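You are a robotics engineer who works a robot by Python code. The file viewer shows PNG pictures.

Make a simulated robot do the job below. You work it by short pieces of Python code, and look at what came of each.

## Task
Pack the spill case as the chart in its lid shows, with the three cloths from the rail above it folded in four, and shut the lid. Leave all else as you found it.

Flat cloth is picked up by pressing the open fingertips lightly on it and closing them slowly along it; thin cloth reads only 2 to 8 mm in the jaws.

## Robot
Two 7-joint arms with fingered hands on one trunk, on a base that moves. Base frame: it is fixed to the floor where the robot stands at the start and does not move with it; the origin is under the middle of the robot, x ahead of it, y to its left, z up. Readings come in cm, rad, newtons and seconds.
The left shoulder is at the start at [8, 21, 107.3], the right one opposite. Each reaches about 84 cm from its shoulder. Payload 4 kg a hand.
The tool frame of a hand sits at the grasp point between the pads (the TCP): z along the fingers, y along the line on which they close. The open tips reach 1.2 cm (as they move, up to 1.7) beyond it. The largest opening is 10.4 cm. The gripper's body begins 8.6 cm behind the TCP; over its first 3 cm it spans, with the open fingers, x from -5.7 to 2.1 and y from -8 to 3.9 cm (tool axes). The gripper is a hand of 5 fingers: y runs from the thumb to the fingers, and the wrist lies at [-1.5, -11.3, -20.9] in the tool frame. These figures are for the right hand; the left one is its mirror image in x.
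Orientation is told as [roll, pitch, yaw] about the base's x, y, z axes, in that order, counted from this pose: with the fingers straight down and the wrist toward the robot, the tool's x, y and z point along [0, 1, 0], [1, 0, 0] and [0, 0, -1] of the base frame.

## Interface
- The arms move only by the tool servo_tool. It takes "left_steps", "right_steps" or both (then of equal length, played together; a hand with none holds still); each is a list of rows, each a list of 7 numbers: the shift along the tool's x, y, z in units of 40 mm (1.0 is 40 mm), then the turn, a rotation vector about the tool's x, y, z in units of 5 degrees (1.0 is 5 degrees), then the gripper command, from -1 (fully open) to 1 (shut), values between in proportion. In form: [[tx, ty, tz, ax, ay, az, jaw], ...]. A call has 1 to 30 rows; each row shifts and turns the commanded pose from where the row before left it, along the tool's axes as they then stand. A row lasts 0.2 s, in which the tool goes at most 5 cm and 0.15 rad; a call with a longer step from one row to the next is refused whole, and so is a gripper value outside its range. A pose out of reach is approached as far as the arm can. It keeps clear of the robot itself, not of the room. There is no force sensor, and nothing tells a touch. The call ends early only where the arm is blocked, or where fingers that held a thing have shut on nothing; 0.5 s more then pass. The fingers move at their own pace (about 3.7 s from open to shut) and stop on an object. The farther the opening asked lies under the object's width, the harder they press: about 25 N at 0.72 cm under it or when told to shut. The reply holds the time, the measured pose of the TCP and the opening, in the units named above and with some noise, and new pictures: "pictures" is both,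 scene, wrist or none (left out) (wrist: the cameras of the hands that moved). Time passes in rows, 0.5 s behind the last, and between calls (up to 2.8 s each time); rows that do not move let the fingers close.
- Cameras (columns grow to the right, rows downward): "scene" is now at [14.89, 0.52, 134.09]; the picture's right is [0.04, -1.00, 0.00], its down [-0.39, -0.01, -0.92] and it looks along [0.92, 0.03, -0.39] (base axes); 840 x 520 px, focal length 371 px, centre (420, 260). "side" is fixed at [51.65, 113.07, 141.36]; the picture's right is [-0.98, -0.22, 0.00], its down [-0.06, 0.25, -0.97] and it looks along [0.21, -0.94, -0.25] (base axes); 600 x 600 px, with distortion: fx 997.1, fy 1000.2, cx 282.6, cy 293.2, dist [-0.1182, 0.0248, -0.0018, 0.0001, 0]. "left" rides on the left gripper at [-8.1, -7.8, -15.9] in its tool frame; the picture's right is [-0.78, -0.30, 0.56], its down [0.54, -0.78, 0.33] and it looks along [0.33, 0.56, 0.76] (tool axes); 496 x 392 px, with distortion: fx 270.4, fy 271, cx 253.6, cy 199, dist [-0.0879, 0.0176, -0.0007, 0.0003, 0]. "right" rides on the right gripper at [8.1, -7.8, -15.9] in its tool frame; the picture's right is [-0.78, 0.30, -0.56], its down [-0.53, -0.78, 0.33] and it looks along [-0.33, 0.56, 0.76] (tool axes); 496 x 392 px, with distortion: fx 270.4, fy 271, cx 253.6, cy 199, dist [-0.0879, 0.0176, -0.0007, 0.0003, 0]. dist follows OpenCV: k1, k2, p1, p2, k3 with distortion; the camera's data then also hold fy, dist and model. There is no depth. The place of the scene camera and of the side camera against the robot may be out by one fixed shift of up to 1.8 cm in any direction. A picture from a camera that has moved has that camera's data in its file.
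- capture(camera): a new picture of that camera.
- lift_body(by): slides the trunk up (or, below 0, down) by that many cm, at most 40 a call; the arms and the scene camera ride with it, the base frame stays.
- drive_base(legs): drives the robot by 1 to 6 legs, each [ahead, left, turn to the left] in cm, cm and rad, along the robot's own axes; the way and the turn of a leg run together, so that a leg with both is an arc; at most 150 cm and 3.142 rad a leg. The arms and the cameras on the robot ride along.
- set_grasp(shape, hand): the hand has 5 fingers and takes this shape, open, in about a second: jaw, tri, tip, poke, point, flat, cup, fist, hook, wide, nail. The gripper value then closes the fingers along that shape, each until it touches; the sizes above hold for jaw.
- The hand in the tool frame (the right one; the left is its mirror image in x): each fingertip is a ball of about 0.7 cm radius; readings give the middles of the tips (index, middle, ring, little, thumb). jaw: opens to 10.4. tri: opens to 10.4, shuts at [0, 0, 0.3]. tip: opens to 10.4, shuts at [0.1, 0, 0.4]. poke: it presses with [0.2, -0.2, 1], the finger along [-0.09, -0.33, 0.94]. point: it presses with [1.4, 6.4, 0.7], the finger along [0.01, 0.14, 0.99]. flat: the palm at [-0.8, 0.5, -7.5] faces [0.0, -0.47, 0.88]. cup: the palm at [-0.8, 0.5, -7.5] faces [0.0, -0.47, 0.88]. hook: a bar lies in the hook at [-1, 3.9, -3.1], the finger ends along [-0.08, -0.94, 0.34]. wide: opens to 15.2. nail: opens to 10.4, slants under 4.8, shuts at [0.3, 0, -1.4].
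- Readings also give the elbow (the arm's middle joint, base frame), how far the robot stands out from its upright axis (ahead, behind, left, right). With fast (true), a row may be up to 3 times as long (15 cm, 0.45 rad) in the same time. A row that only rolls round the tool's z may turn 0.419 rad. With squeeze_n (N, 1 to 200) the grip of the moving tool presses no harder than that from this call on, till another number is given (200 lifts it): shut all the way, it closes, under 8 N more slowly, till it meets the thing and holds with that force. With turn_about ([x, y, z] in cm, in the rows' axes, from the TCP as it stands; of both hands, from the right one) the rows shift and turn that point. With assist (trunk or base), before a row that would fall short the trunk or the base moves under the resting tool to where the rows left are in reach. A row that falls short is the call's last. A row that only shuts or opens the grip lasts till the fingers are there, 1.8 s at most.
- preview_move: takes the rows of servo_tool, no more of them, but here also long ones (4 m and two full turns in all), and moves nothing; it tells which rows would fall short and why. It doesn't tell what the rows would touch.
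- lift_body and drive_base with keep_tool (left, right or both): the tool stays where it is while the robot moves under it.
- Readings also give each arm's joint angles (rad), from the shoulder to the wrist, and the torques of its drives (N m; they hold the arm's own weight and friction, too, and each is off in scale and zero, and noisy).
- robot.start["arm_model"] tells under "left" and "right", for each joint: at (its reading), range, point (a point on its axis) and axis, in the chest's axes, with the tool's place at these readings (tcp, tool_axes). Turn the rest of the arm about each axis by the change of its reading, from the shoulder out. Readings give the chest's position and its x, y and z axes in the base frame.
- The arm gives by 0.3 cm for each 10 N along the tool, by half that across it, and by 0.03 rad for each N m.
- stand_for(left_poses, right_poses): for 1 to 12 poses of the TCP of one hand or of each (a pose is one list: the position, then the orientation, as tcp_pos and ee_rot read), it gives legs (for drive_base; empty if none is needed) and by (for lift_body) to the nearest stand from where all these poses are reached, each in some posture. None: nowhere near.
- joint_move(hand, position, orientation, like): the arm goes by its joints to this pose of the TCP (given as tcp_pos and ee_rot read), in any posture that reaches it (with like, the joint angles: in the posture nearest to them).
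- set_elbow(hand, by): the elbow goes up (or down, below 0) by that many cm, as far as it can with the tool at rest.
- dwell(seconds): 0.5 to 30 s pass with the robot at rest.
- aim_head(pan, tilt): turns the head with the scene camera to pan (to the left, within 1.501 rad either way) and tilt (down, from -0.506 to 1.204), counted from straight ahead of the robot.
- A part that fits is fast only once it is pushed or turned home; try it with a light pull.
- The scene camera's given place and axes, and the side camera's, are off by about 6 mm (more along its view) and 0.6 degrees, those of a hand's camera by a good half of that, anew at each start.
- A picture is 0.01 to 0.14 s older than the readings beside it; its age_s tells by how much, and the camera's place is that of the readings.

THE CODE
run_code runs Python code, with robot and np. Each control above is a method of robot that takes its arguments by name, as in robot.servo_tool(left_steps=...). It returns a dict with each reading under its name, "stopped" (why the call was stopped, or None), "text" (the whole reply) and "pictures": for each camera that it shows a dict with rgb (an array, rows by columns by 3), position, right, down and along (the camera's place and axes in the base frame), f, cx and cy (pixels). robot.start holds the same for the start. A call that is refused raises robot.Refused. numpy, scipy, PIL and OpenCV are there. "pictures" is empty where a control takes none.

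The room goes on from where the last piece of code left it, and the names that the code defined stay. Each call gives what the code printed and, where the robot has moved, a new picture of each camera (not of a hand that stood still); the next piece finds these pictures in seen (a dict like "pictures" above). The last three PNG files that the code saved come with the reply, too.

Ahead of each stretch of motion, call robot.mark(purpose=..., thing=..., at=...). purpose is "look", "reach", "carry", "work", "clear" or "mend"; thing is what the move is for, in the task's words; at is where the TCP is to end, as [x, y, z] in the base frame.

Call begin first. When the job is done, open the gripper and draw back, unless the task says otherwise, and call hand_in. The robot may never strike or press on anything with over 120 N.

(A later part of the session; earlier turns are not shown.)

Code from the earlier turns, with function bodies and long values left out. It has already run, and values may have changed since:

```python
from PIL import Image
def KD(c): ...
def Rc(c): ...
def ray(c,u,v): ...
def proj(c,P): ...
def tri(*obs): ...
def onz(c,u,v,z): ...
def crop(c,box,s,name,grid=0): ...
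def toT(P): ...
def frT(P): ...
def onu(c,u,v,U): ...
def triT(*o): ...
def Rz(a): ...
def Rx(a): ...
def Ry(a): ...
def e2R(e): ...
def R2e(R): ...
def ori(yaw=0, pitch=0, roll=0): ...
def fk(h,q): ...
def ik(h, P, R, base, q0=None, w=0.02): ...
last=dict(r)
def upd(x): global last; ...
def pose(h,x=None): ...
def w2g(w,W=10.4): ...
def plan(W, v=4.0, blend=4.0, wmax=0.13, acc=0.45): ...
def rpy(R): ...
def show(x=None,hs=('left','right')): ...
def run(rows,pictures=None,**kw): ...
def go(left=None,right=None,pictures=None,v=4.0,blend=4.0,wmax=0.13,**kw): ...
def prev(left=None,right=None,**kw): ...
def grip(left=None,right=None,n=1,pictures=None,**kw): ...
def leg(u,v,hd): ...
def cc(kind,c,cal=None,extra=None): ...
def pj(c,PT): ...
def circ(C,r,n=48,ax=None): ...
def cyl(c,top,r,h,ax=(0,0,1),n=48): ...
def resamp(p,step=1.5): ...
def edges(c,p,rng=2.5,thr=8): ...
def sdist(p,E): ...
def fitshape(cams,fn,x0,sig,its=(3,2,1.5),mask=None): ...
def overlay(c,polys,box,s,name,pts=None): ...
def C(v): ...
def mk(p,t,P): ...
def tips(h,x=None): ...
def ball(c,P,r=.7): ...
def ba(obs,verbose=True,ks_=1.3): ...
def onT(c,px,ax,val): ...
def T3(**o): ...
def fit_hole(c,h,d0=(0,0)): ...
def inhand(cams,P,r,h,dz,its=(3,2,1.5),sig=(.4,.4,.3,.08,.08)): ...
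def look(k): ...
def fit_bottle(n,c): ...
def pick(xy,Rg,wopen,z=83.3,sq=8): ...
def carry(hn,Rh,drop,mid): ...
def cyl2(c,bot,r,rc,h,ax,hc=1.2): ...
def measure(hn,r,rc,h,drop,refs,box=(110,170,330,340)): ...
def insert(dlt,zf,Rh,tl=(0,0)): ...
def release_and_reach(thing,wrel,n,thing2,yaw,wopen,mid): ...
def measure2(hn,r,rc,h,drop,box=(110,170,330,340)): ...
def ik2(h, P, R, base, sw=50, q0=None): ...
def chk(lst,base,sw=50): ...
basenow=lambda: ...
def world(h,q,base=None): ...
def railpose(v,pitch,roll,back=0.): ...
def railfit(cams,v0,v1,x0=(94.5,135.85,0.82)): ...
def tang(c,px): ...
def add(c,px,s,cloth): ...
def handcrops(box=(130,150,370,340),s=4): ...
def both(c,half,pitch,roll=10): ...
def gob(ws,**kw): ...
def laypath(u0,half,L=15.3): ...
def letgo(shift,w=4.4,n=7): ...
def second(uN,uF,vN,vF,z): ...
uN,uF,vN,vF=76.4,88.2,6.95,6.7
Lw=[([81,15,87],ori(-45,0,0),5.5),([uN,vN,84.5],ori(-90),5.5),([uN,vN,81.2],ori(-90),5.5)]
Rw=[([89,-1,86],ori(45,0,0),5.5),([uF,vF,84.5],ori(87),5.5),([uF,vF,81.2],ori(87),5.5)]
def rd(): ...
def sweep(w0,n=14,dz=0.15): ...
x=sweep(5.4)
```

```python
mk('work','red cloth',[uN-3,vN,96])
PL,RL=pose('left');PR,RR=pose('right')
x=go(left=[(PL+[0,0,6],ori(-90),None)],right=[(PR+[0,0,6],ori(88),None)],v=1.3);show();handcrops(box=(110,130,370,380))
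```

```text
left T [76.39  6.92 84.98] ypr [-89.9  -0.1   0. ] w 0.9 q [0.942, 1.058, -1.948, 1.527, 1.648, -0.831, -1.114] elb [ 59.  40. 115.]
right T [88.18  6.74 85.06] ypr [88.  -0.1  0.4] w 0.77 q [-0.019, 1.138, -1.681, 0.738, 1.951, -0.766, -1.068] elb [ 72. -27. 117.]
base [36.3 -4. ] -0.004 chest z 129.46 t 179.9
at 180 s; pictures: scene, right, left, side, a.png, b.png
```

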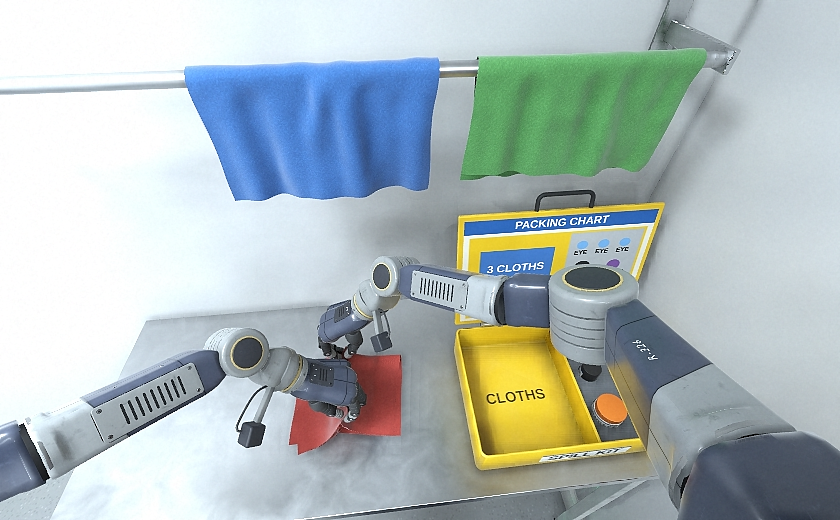

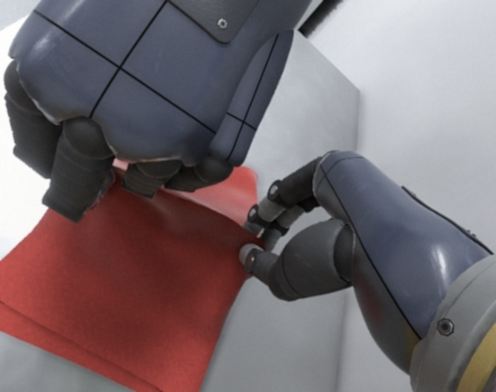

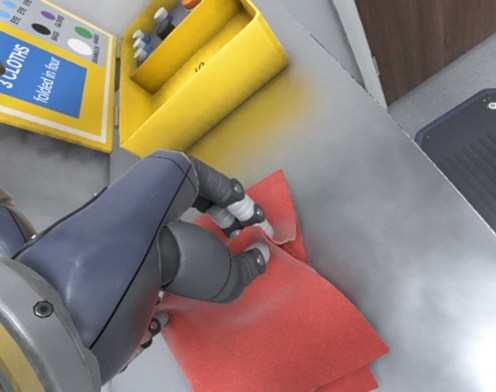

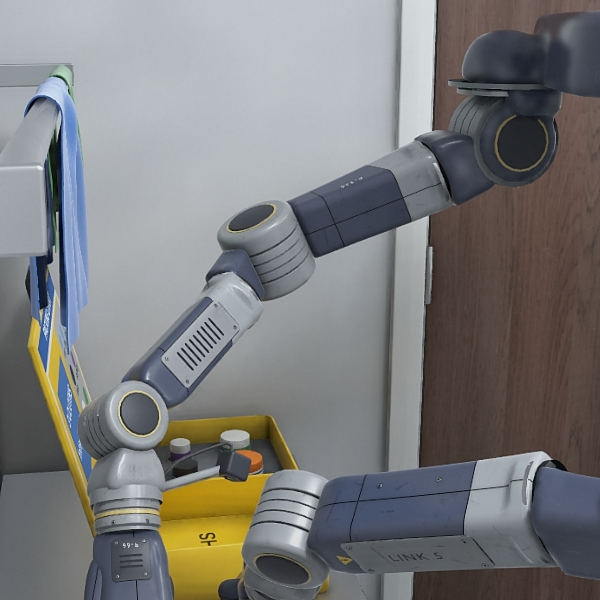

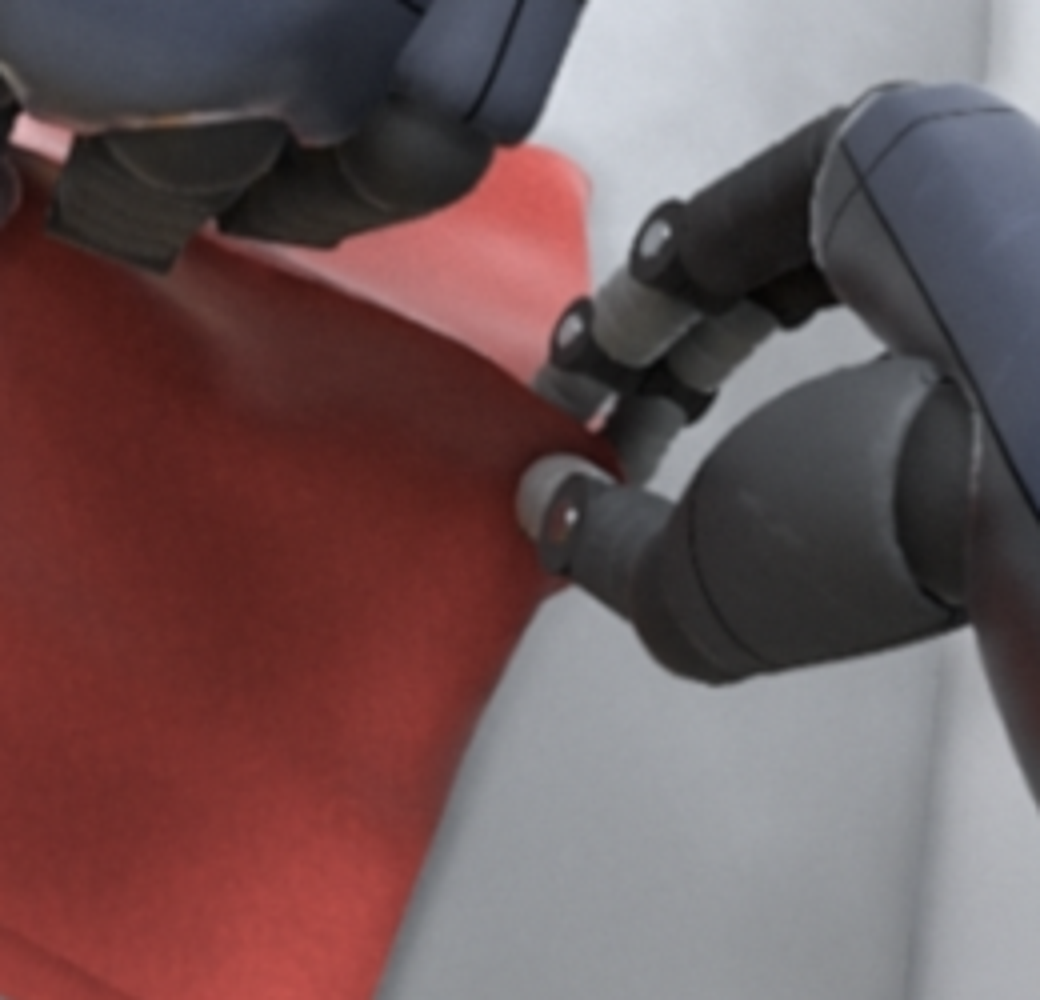

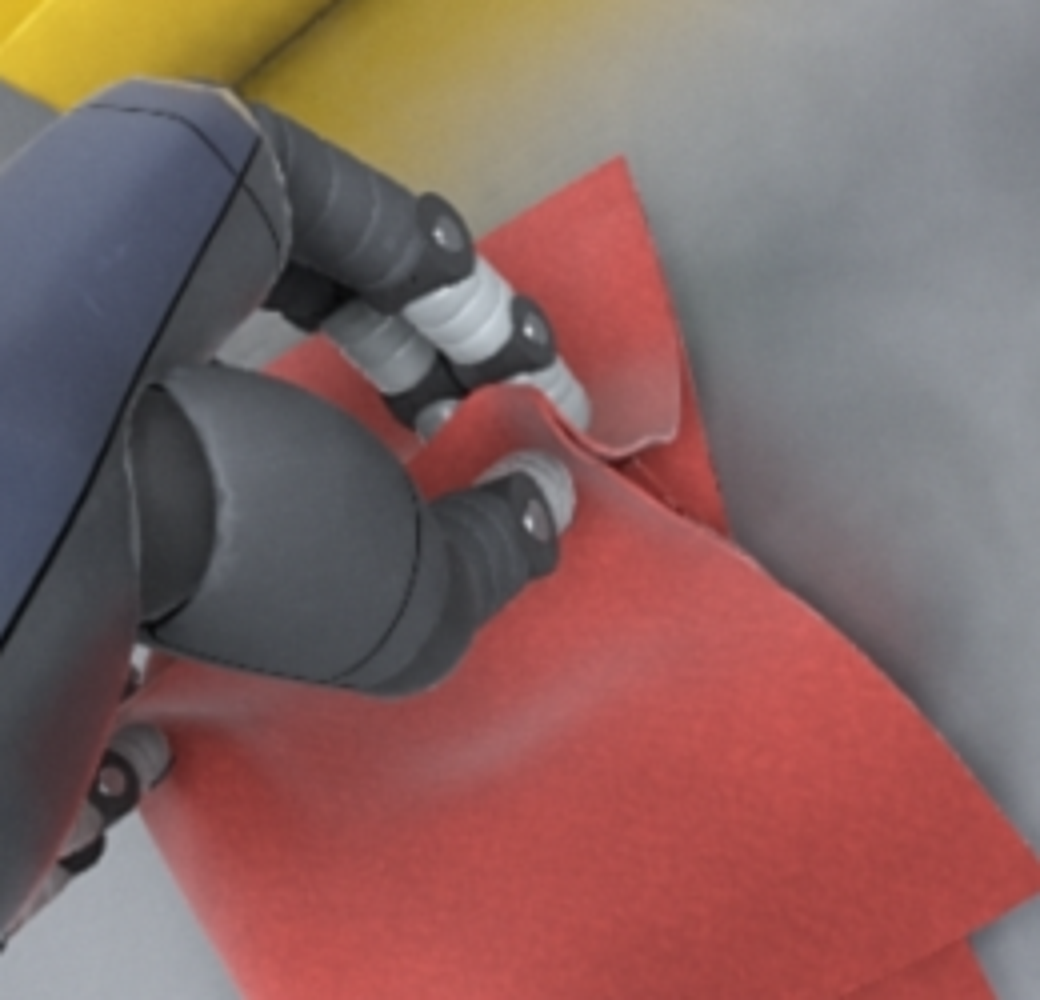

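```python
d=uF-uN
x=go(left=[([74.5,6,90],ori(-90),None),([73,3,95.5],ori(-90),None)],right=[([74.5+d,5.8,90],ori(88),None),([73+d,2.8,95.5],ori(88),None)],v=1.8);show();handcrops(box=(110,130,370,380))
crop(look('scene'),(260,280,480,480),5,'c.png')
```

```text
left T [73.03  3.   95.51] ypr [-90.5  -0.    0. ] w 0.9 q [0.908, 1.251, -1.847, 1.859, 1.593, -0.883, -0.724] elb [ 61.  41. 121.]
right T [84.75  2.83 95.4 ] ypr [88.  -0.2  0. ] w 0.77 q [0.255, 1.381, -1.794, 1.25, 1.887, -0.77, -0.74] elb [ 72. -34. 124.]
base [36.3 -4. ] -0.004 chest z 129.48 t 182.7
at 183 s; pictures: scene, right, left, side, a.png, b.png, c.png
```

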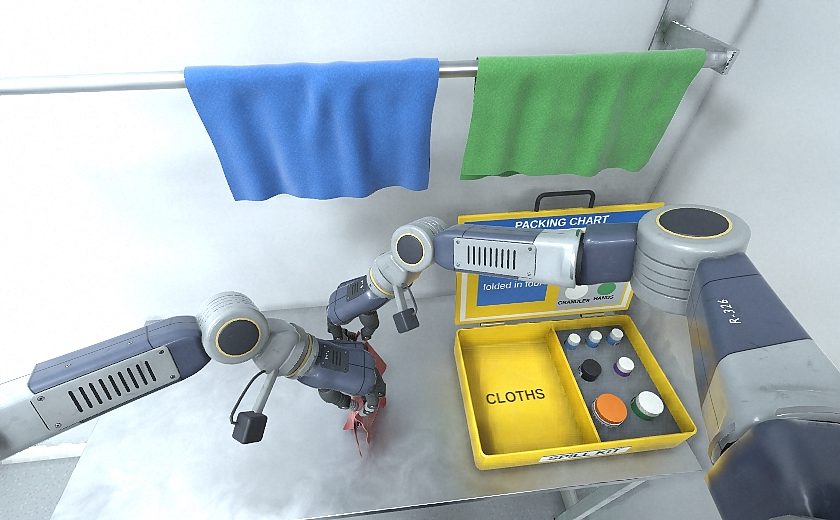

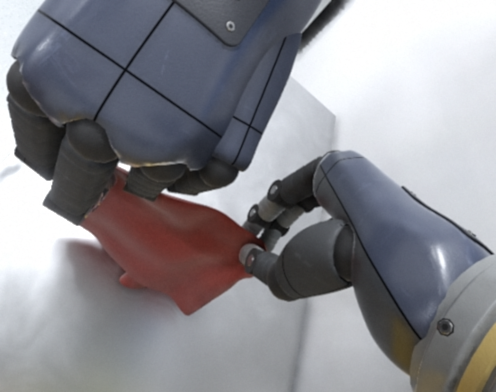

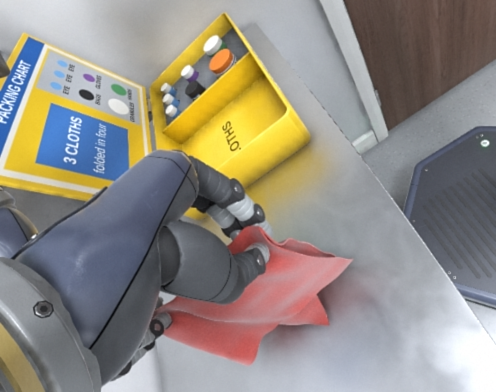

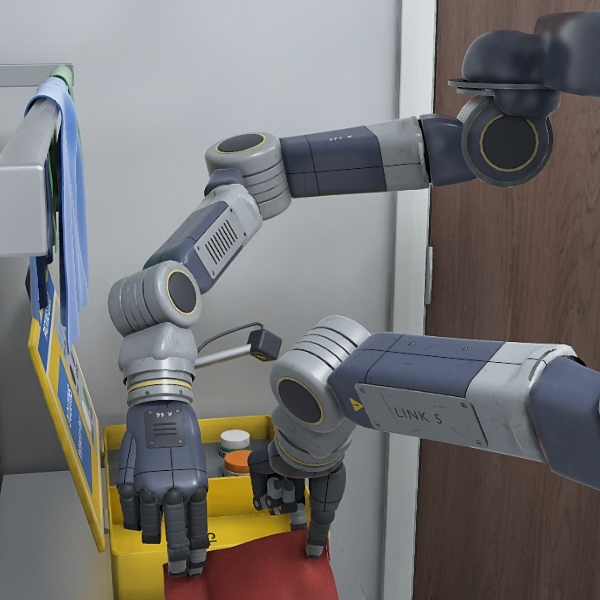

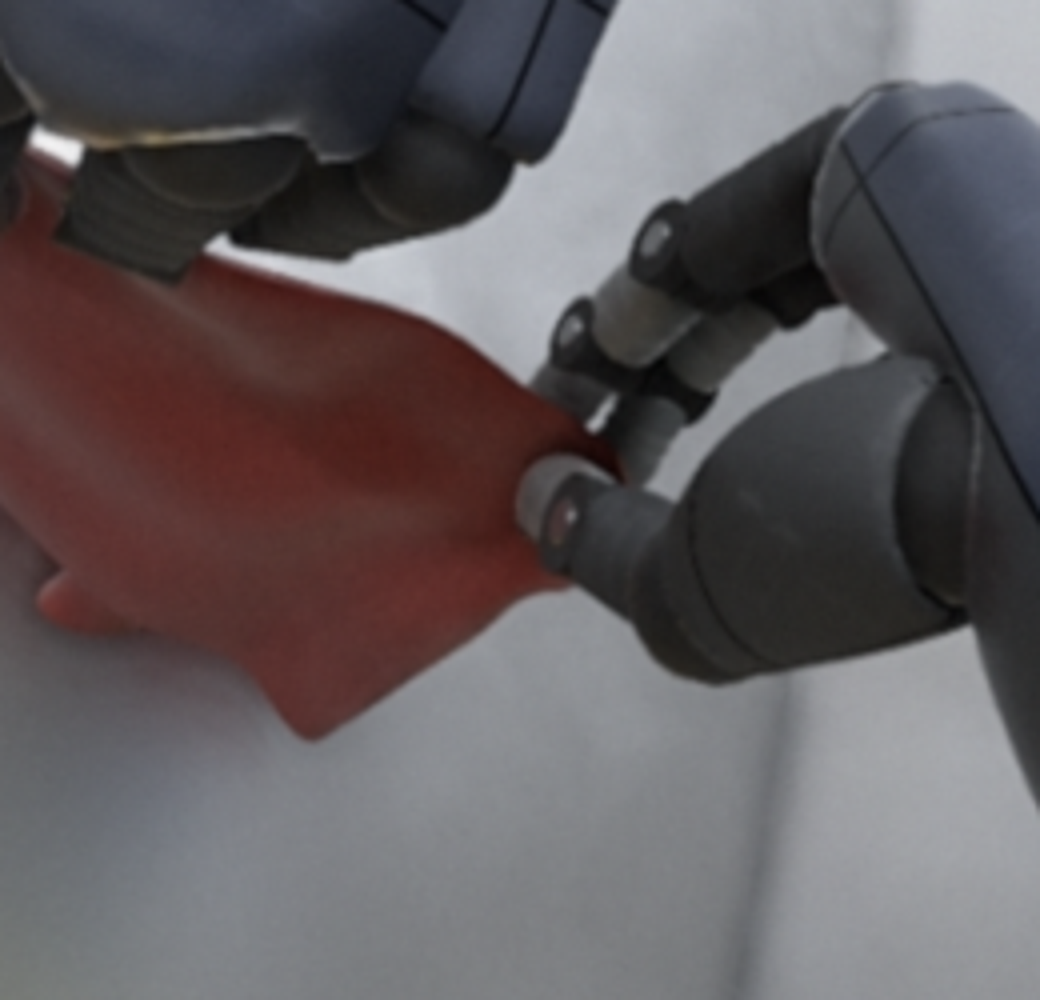

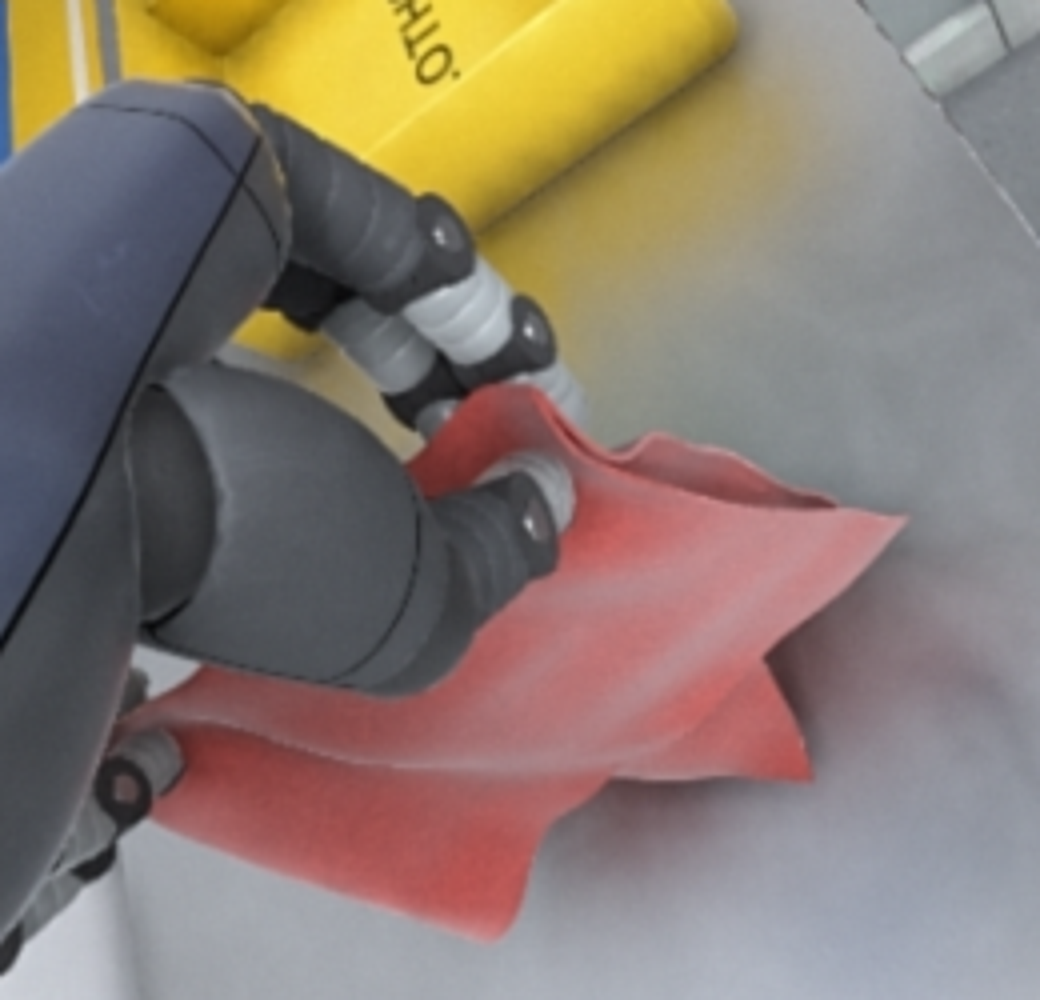

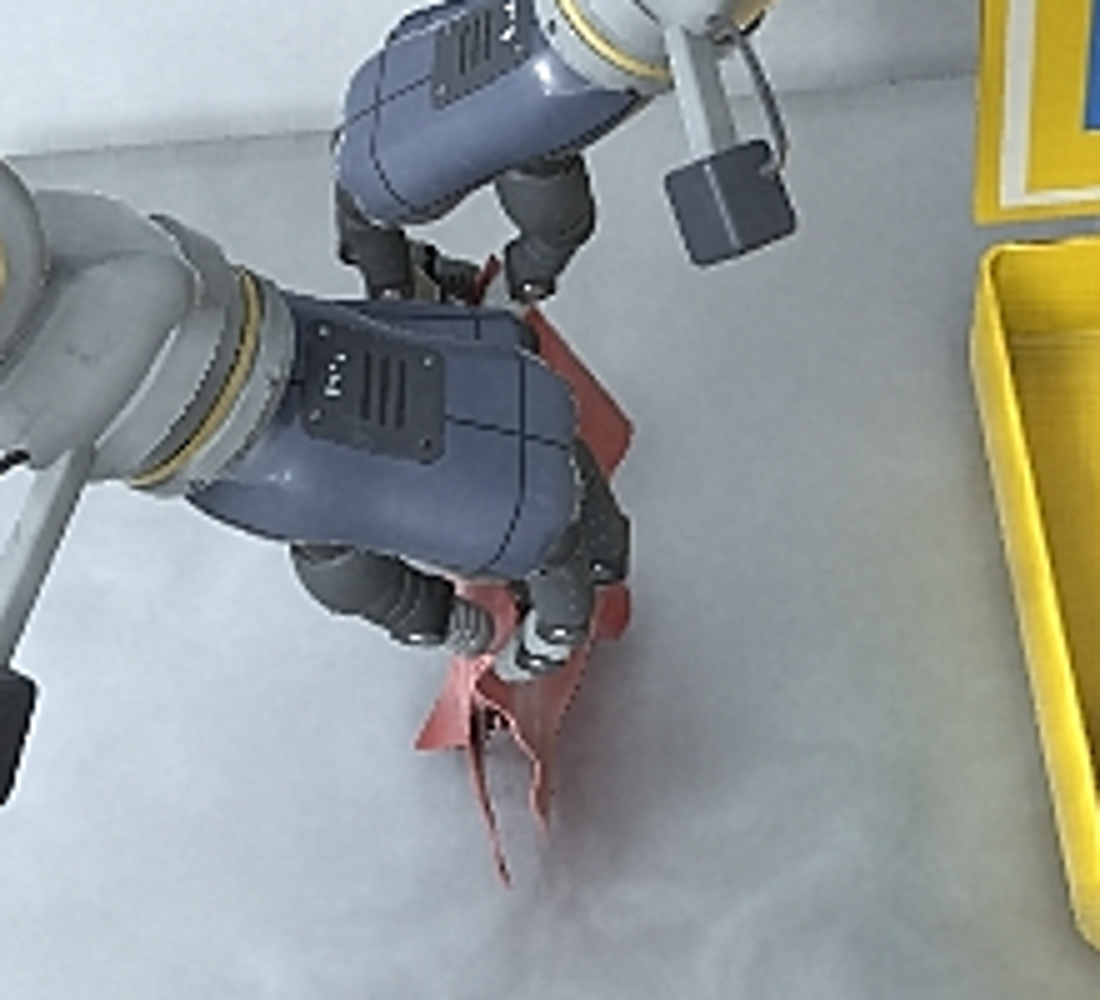

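```python
cs,cl,cr=look('scene'),look('left'),look('right')
print('inner left corner',triT((cs,343.2,429.2),(cl,328.7,324.2)))
print('outer left corner',triT((cs,361.3,457),(cl,352.2,259.2)))
print('far left (crease end)',onT(cl,(250,364.5),1,4).round(1),onT(cl,(250,364.5),2,82).round(1))
print('far right (crease end)',triT((cs,386.5,365.5),(cr,188,315)))
print('inner right lobe',triT((cs,385.5,403),(cr,120,280)))
print(last['left_fingertips'],last['right_fingertips'])
im=Image.fromarray(cl['rgb']).crop((220,200,380,380)).resize((960,1080),Image.BICUBIC);im.save('a.png')
g=(np.clip(cr['rgb']/255.*1.8,0,1)**.8*255).astype(np.uint8);Image.fromarray(g).crop((50,150,290,330)).resize((1200,900),Image.BICUBIC).save('b.png')
crop(cs,(330,390,400,465),14,'c.png')
```

```text
inner left corner (array([76. ,  7.5, 78.8]), [0.04, 0.04])
outer left corner (array([69.4,  3.5, 83.6]), [0.08, 0.08])
far left (crease end) [126.    4.   24.9] [85.7  8.5 82. ]
far right (crease end) (array([86.6, -1.2, 82. ]), [0.1, 0.1])
inner right lobe (array([78.7, -0.7, 82.2]), [0.11, 0.11])
[[-0.88, 1.03, 0.26], [0.91, 0.88, 0.16], [2.48, -0.43, -6.57], [3.7, -0.63, -7.03], [-0.07, -0.32, 0.0]] [[0.85, 1.02, 0.42], [-0.97, 0.92, 0.26], [-2.51, -0.47, -6.66], [-3.7, -0.63, -7.06], [0.17, -0.67, 0.11]]
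at 183 s; pictures: a.png, b.png, c.png
```

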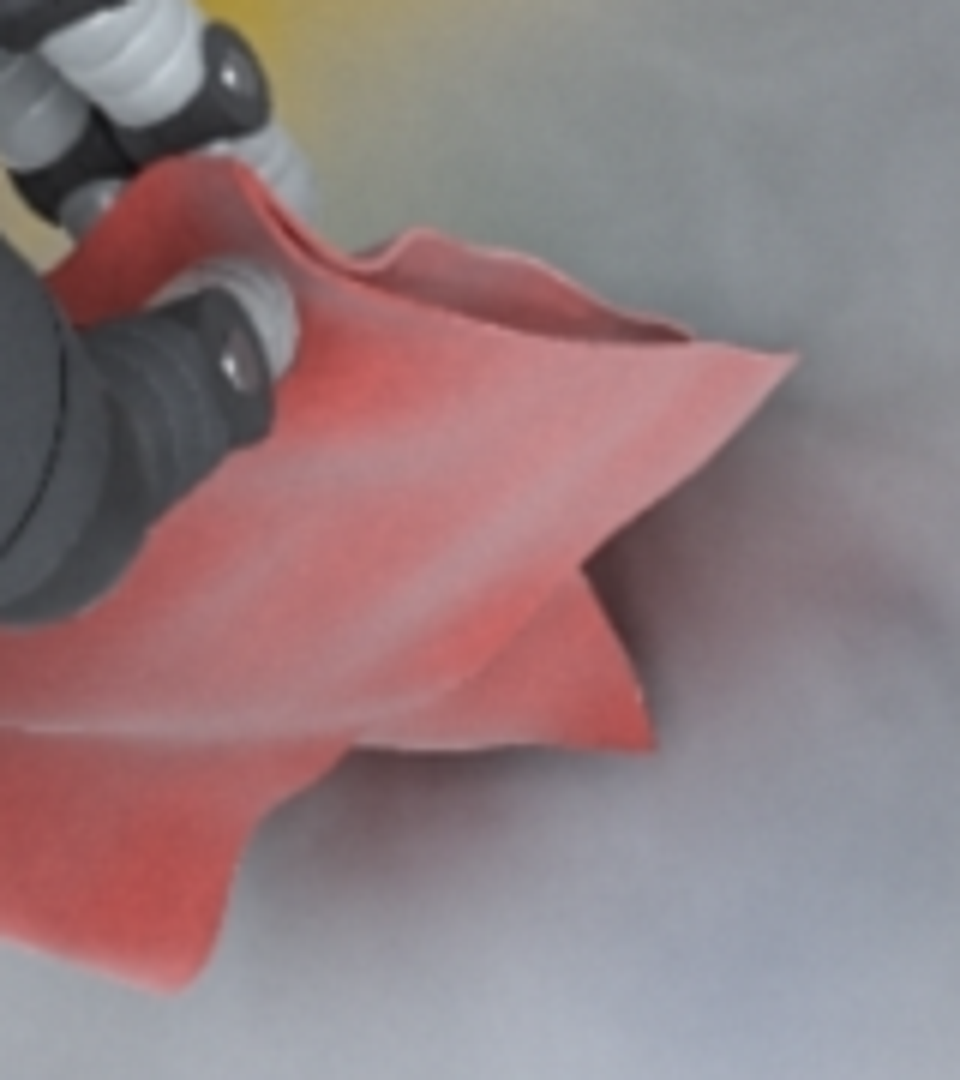

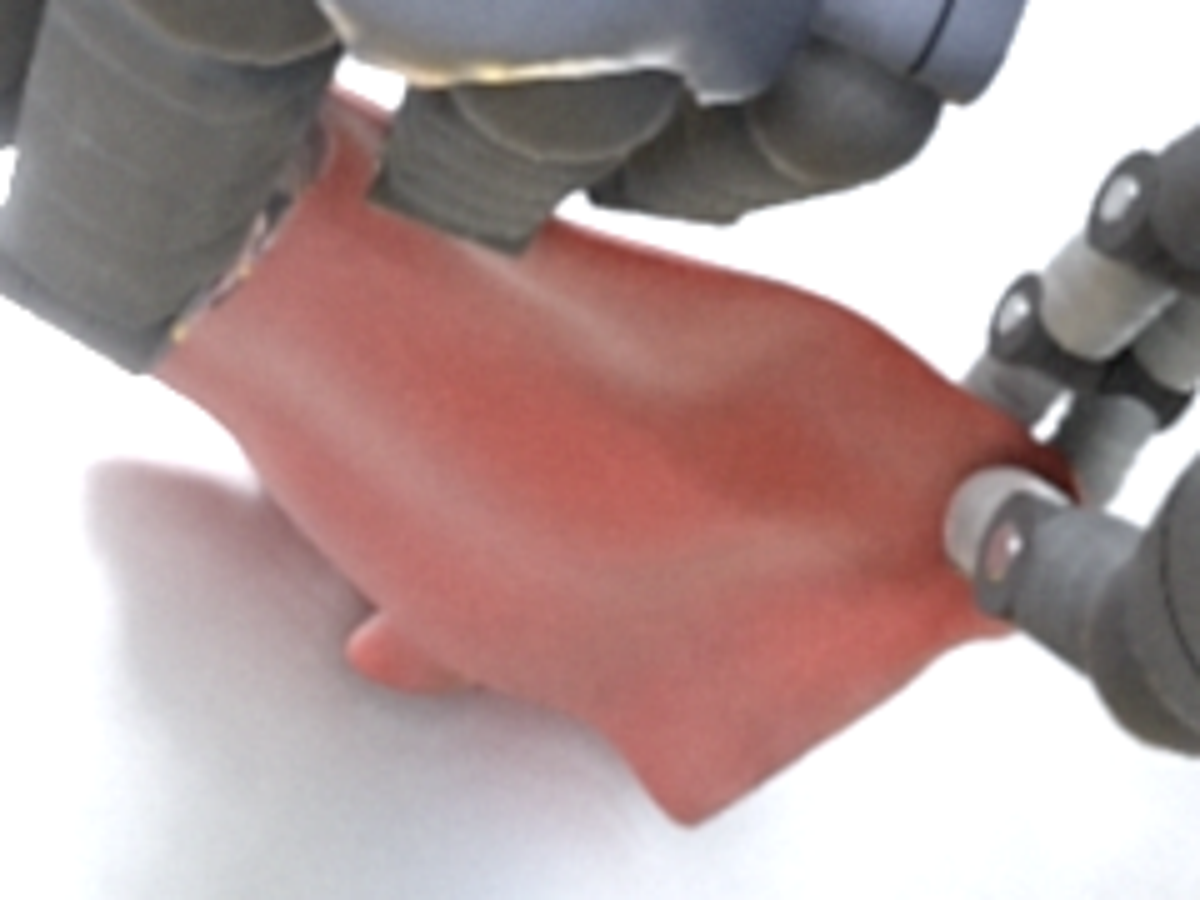

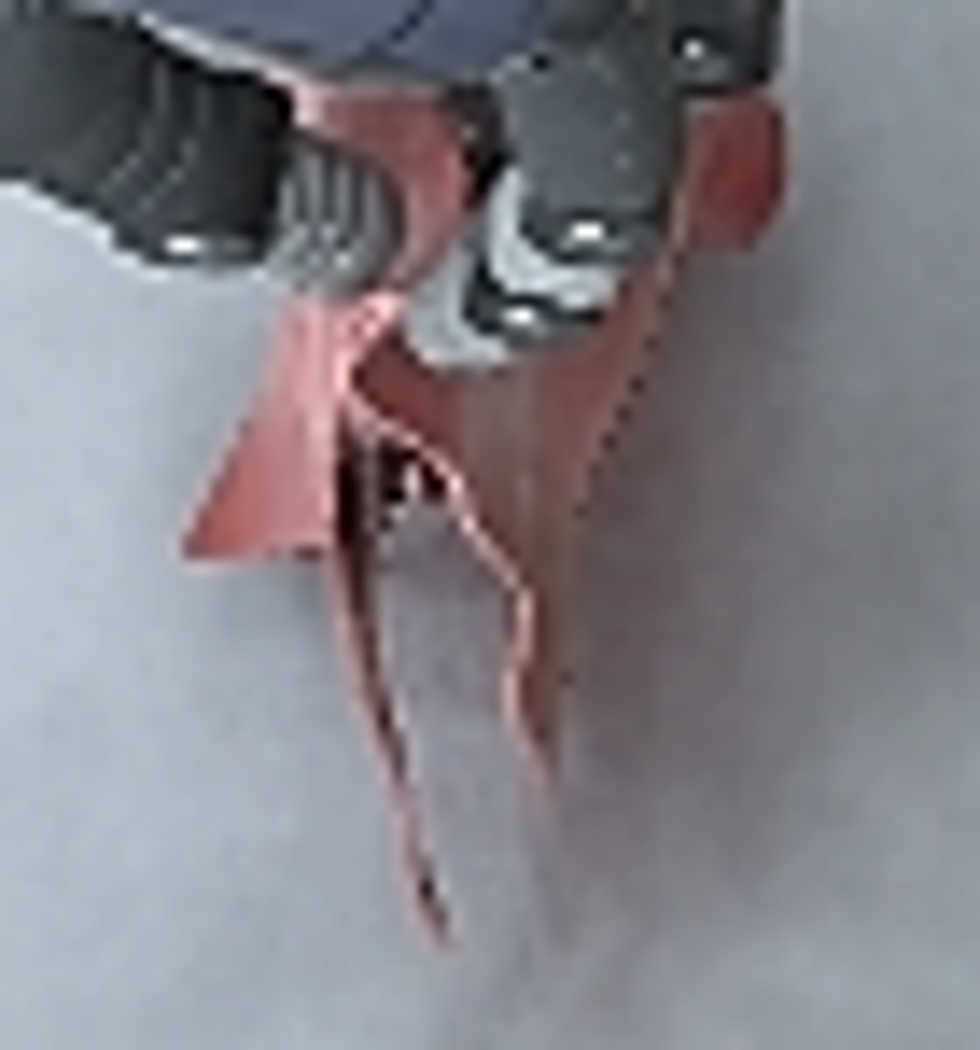

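```python
mk('mend','red cloth',[78,20,101])
Lw=[([69.5,3,104],ori(-90),None),([68.3,3,112],ori(-90),None)];Rw=[([69.5+d,2.8,104],ori(88),None),([68.3+d,2.8,112],ori(88),None)]
L2=[([66.5,5,114],ori(-85),3.0),([68,17,110],ori(-45,0,-35),4.5),([77,20,102],ori(0,0,-70),5)]
x=prev(left=Lw+L2,right=Rw+[(None,None,None)]*3)
```

```text
22 rows: every row is in reach
left fingertips at the last pose, as now bent (base frame): [[63.7, 48.8, 102.8], [63.3, 49.4, 101.1], [59.4, 55.2, 101.9], [58.9, 55.9, 100.9], [62.3, 48.8, 102.1]]
right fingertips at the last pose, as now bent (base frame): [[71.2, 35.0, 111.6], [72.8, 35.6, 111.7], [74.8, 34.9, 118.6], [76.0, 35.2, 119.0], [72.4, 33.8, 111.9]]
at 183 s; pictures: scene, side
```

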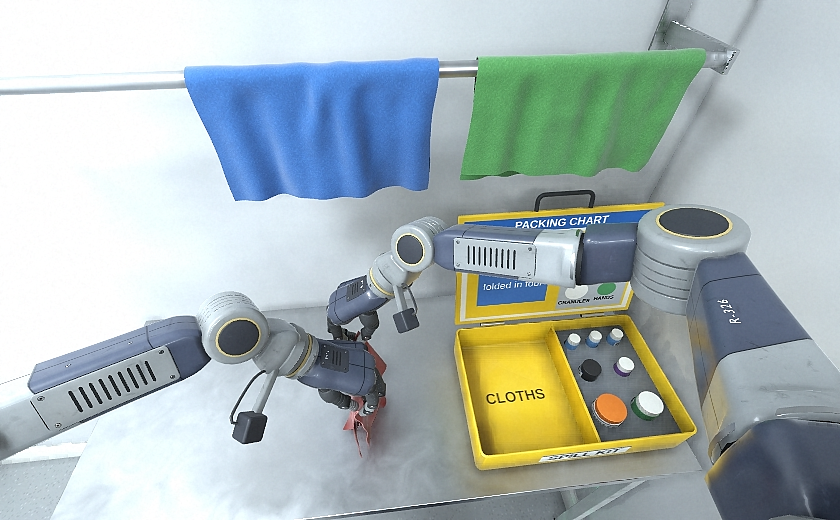

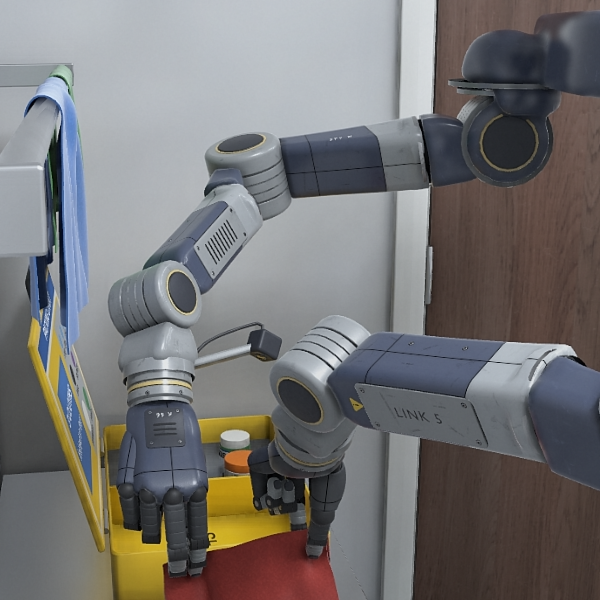

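```python
x=go(left=Lw,right=Rw,v=3)
x=grip(left=3.0)
x=go(left=L2,v=3);show()
cs,cl,cr,d_=look('scene'),look('left'),look('right'),look('side')
crop(cs,(240,280,440,500),5,'a.png',10);crop(d_,(120,340,360,600),4,'b.png',20)
```

```text
left T [ 76.98  19.96 102.04] ypr [  0.1   0.1 -69.9] w 4.83 q [1.864, 0.941, -1.862, 1.648, 2.272, -0.918, -0.248] elb [ 36.  40. 112.]
right T [ 80.04   2.77 111.97] ypr [88.   0.3 -0.1] w 0.77 q [0.358, 1.733, -1.616, 1.546, 1.998, -0.927, -0.452] elb [ 71. -37. 134.]
base [36.3 -4. ] -0.004 chest z 129.53 t 191.4
at 191 s; pictures: scene, right, left, side, a.png, b.png
```

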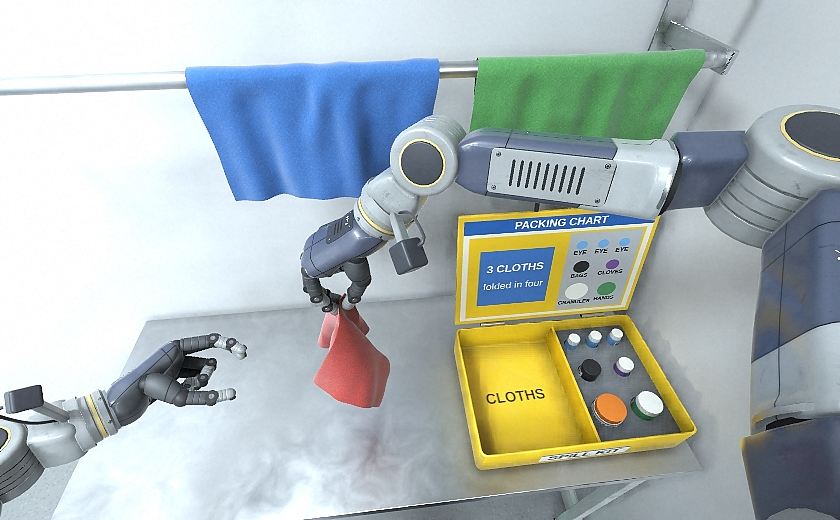

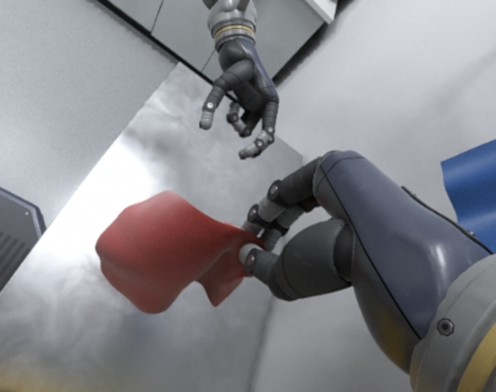

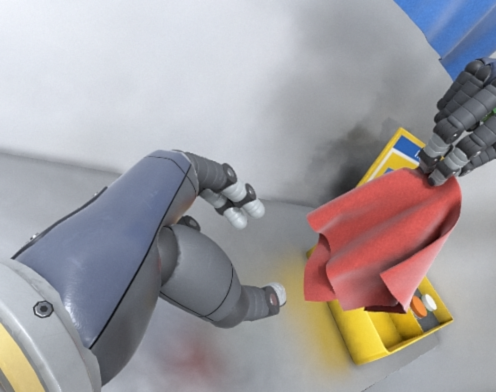

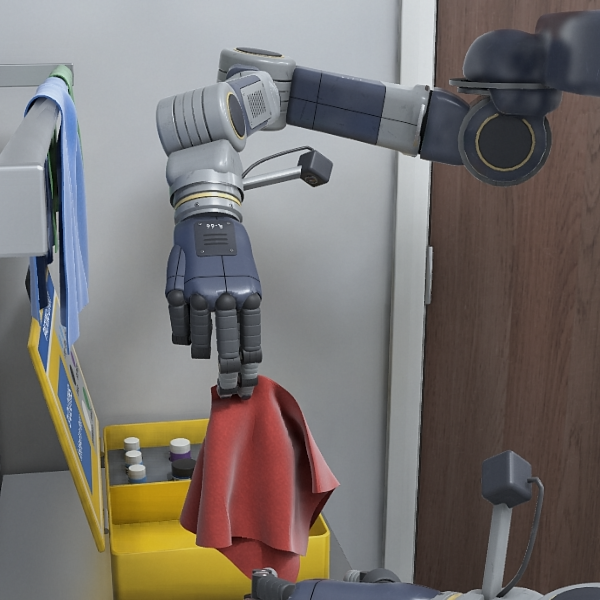

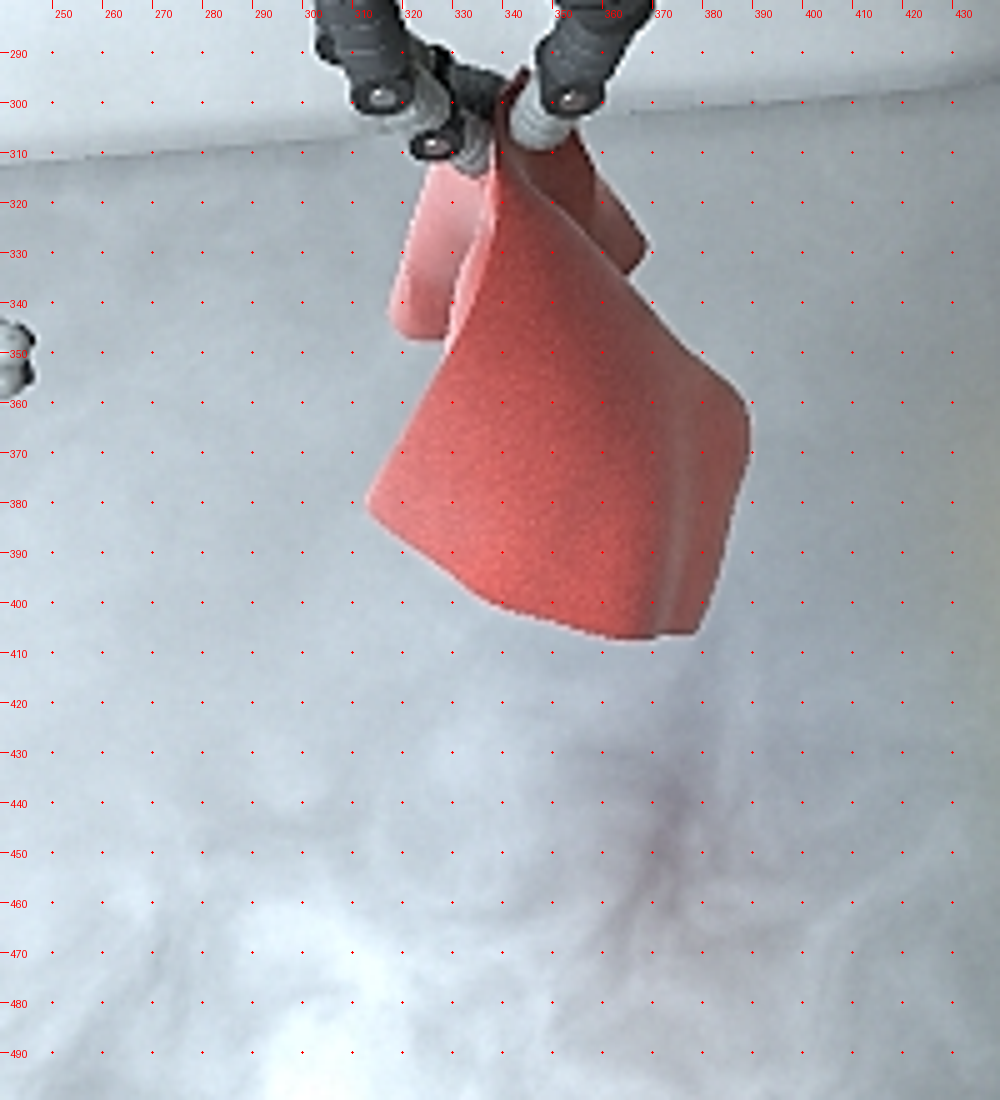

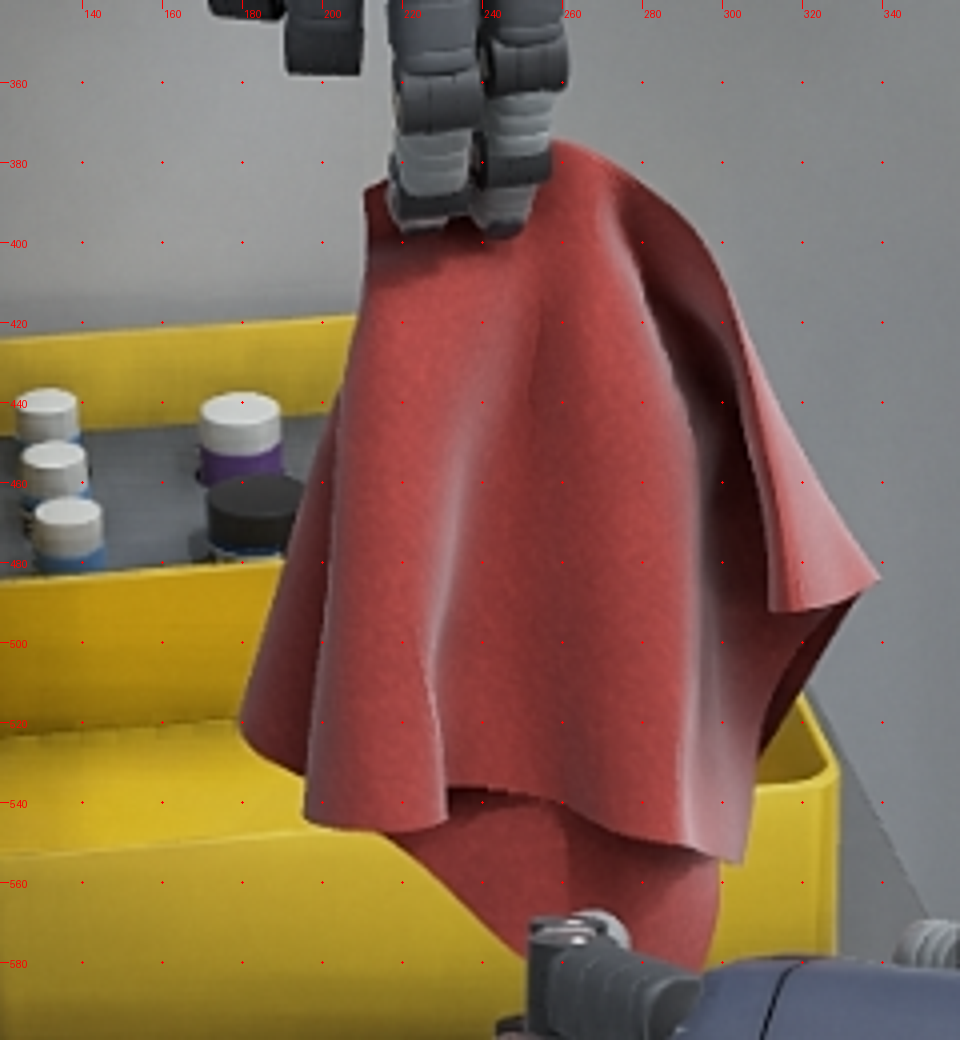

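```python
crop(cl,(280,140,490,340),5,'a.png',10);crop(cr,(80,170,290,330),5,'b.png',10)
```

```text
at 191 s; pictures: a.png, b.png
```

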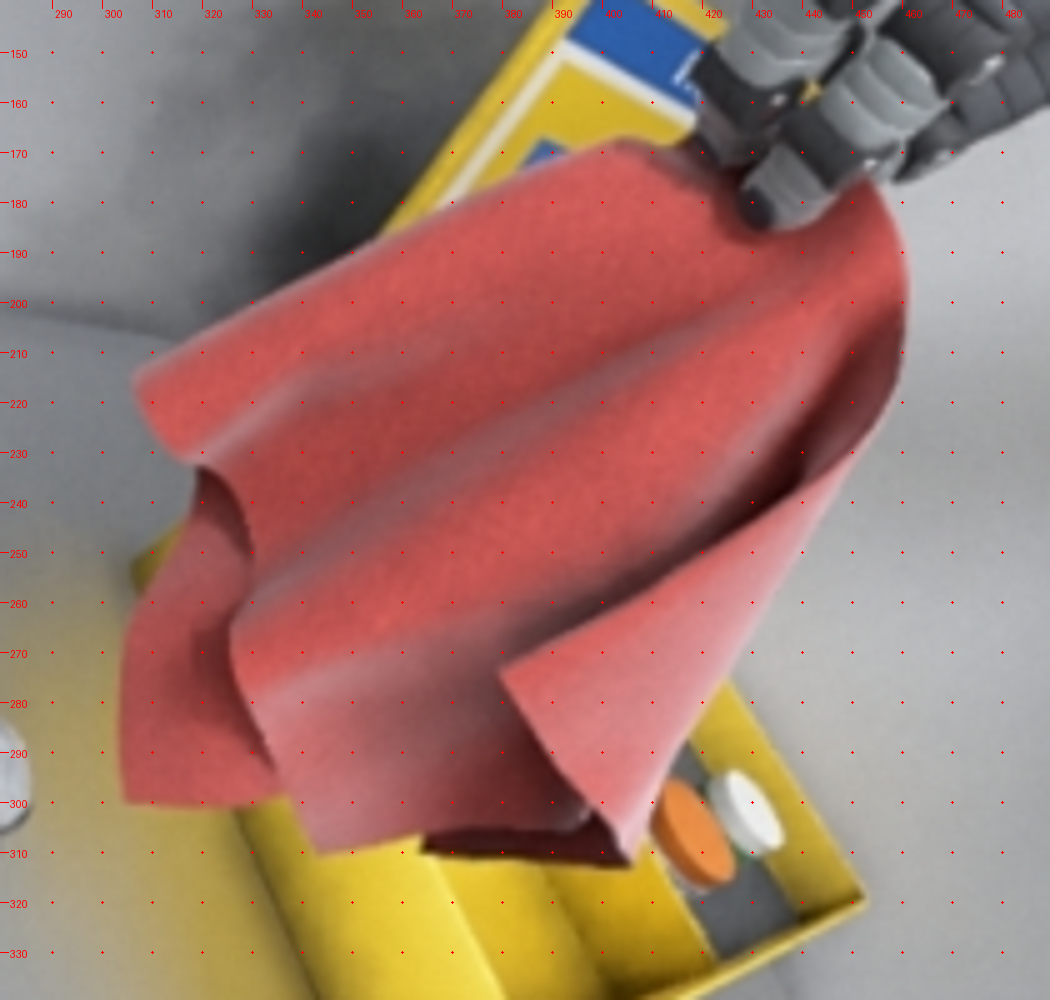

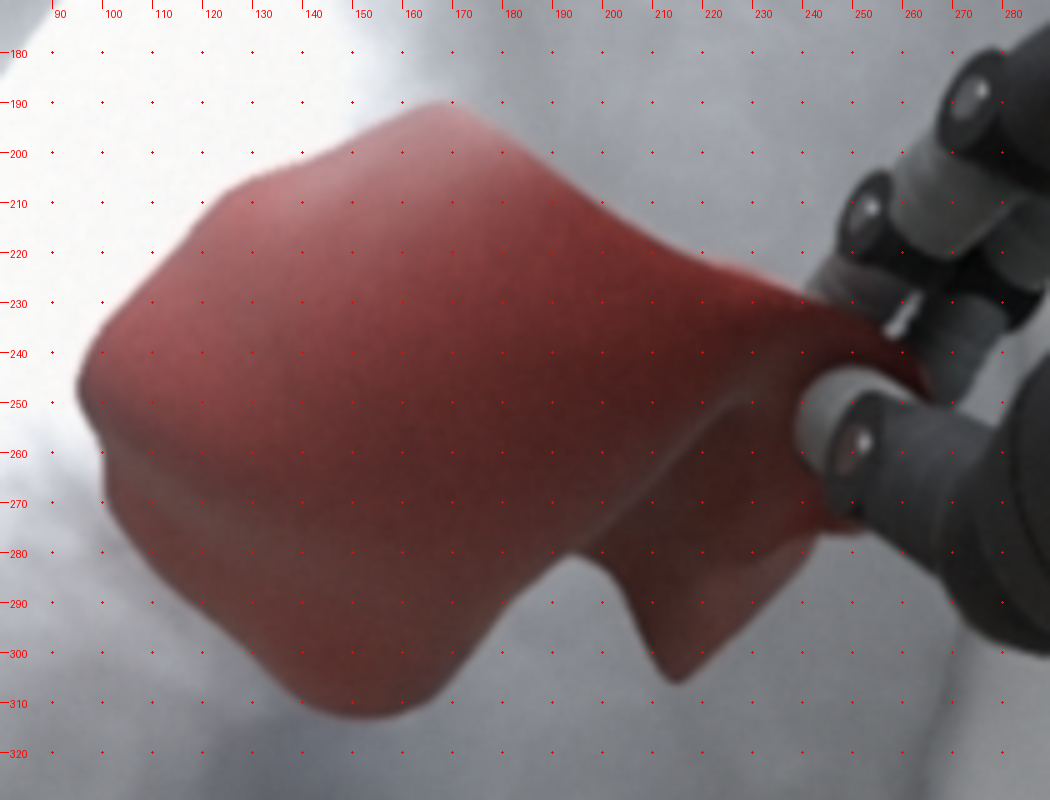

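```python
def dense(pl,n=12):
    pl=np.array(pl,float);return np.concatenate([np.linspace(a,b,n,endpoint=False) for a,b in zip(pl[:-1],pl[1:])]+[pl[-1:]])
def match(c1,pl1,c2,pl2):
    A=dense(pl1,5);Bq=dense(pl2,14);ra=[ray(c1,*p) for p in A];rb=[ray(c2,*p) for p in Bq]
    D=np.array([[abs((b[0]-a[0])@np.cross(a[1],b[1]))/np.linalg.norm(np.cross(a[1],b[1])) for b in rb] for a in ra])
    n,m=D.shape;S=np.full((n,m),1e9);S[0]=D[0]**2+np.arange(m)*.05;back=np.zeros((n,m),int)
    for i in range(1,n):
        for j in range(m):
            k=np.arange(max(0,j-14),j+1);cst=S[i-1,k]+0.0005*(j-k-m/n)**2;back[i,j]=k[cst.argmin()];S[i,j]=cst.min()+D[i,j]**2
    j=(S[-1]+np.arange(m)[::-1]*.05).argmin();js=[j]
    for i in range(n-1,0,-1): j=back[i,j];js.append(j)
    js=js[::-1];return np.array([toT(tri((c1,*A[i]),(c2,*Bq[j]))[0]) for i,j in enumerate(js)]),D[np.arange(n),js]
E,e=match(cl,[(343,310),(335,293),(329,279),(325.5,267),(329.5,255),(328,243),(323,235),(318,232),(312.5,227),(306.5,215.5)],d_,[(305,555),(297,553),(289,550.5),(275,547),(262,540),(245,536.5),(232,536.5),(231,544),(215,547),(200,546),(195.5,543)])
s=np.r_[0,np.cumsum(np.linalg.norm(np.diff(E,axis=0),axis=1))];P0=pose('right')[0]
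for i in range(0,len(E),3): print(E[i].round(1),round(s[i],1),round(e[i],2),'dist to pinch',np.linalg.norm(E[i]-P0).round(1))
print(triT((cl,306.5,215.5),(d_,195.5,543)),triT((cl,315,230),(d_,229,545)),triT((cs,317.5,342),(d_,222,545)),triT((cs,329,347),(d_,231,543)))
print('right lobe',triT((cs,369,328),(cr,215,306),(d_,180,520)))
print('crest top',triT((cl,403,168),(d_,211,402)))
```

```text
[73.5  1.9 93.8] 0.0 0.01 dist to pinch 19.4
[74.5  3.7 95. ] 2.5 0.0 dist to pinch 17.8
[75.3  5.3 96.2] 4.6 0.02 dist to pinch 16.7
[76.   6.5 97. ] 6.2 0.0 dist to pinch 15.9
[76.7  7.1 97.6] 7.3 0.01 dist to pinch 15.4
[77.3  7.6 98.1] 8.2 0.0 dist to pinch 14.9
[78.1  6.8 98.2] 9.3 0.02 dist to pinch 14.5
[79.   5.9 98.2] 10.6 0.01 dist to pinch 14.1
[79.9  5.5 98.3] 11.7 0.0 dist to pinch 14.0
[80.6  5.6 98.4] 12.5 0.01 dist to pinch 13.9
[81.   6.2 98.7] 13.3 0.01 dist to pinch 13.7
[81.2  6.8 98.9] 14.0 0.01 dist to pinch 13.8
[81.3  7.5 99.1] 14.7 0.01 dist to pinch 13.8
[81.8  7.7 98.9] 15.9 0.12 dist to pinch 14.1
[83.   6.9 98.4] 17.7 0.01 dist to pinch 14.5
[84.2  6.6 98.4] 19.0 0.47 dist to pinch 14.7
(array([84.2,  6.6, 98.4]), [0.23, 0.23]) (array([81.5,  7.6, 98.8]), [0.09, 0.09]) (array([82.3,  8.8, 99.5]), [0.03, 0.03]) (array([81.4,  7.1, 98.8]), [0.2, 0.2])
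right lobe (array([85. ,  0.8, 98. ]), [0.17, 0.17, 0.03])
crest top (array([ 82.4,   3.3, 109.9]), [0.38, 0.38])
at 191 s; pictures: none, as the robot has not moved
```

```python
Rg=ori(0,0,-66);zt_=toT(Rg[:,2]);G=np.array([82.5,6.2,100.7])
x=go(left=[(G-6*zt_,Rg,3.8),(G,Rg,3.8)],v=[2.5,1.2],blend=2);show(hs=['left'])
cs,cl,cr,d_=look('scene'),look('left'),look('right'),look('side')
crop(cl,(170,150,390,370),4,'a.png',10);crop(cs,(270,280,400,420),7,'b.png',10);crop(d_,(150,420,330,600),5,'c.png',20)
```

```text
left T [ 82.49   6.23 100.75] ypr [  0.    0.2 -66.1] w 3.9 q [1.443, 0.951, -1.963, 1.758, 2.051, -0.368, 0.035] elb [ 46.  42. 113.]
base [36.3 -4. ] -0.004 chest z 129.41 t 193.9
at 194 s; pictures: scene, left, side, a.png, b.png, c.png
```

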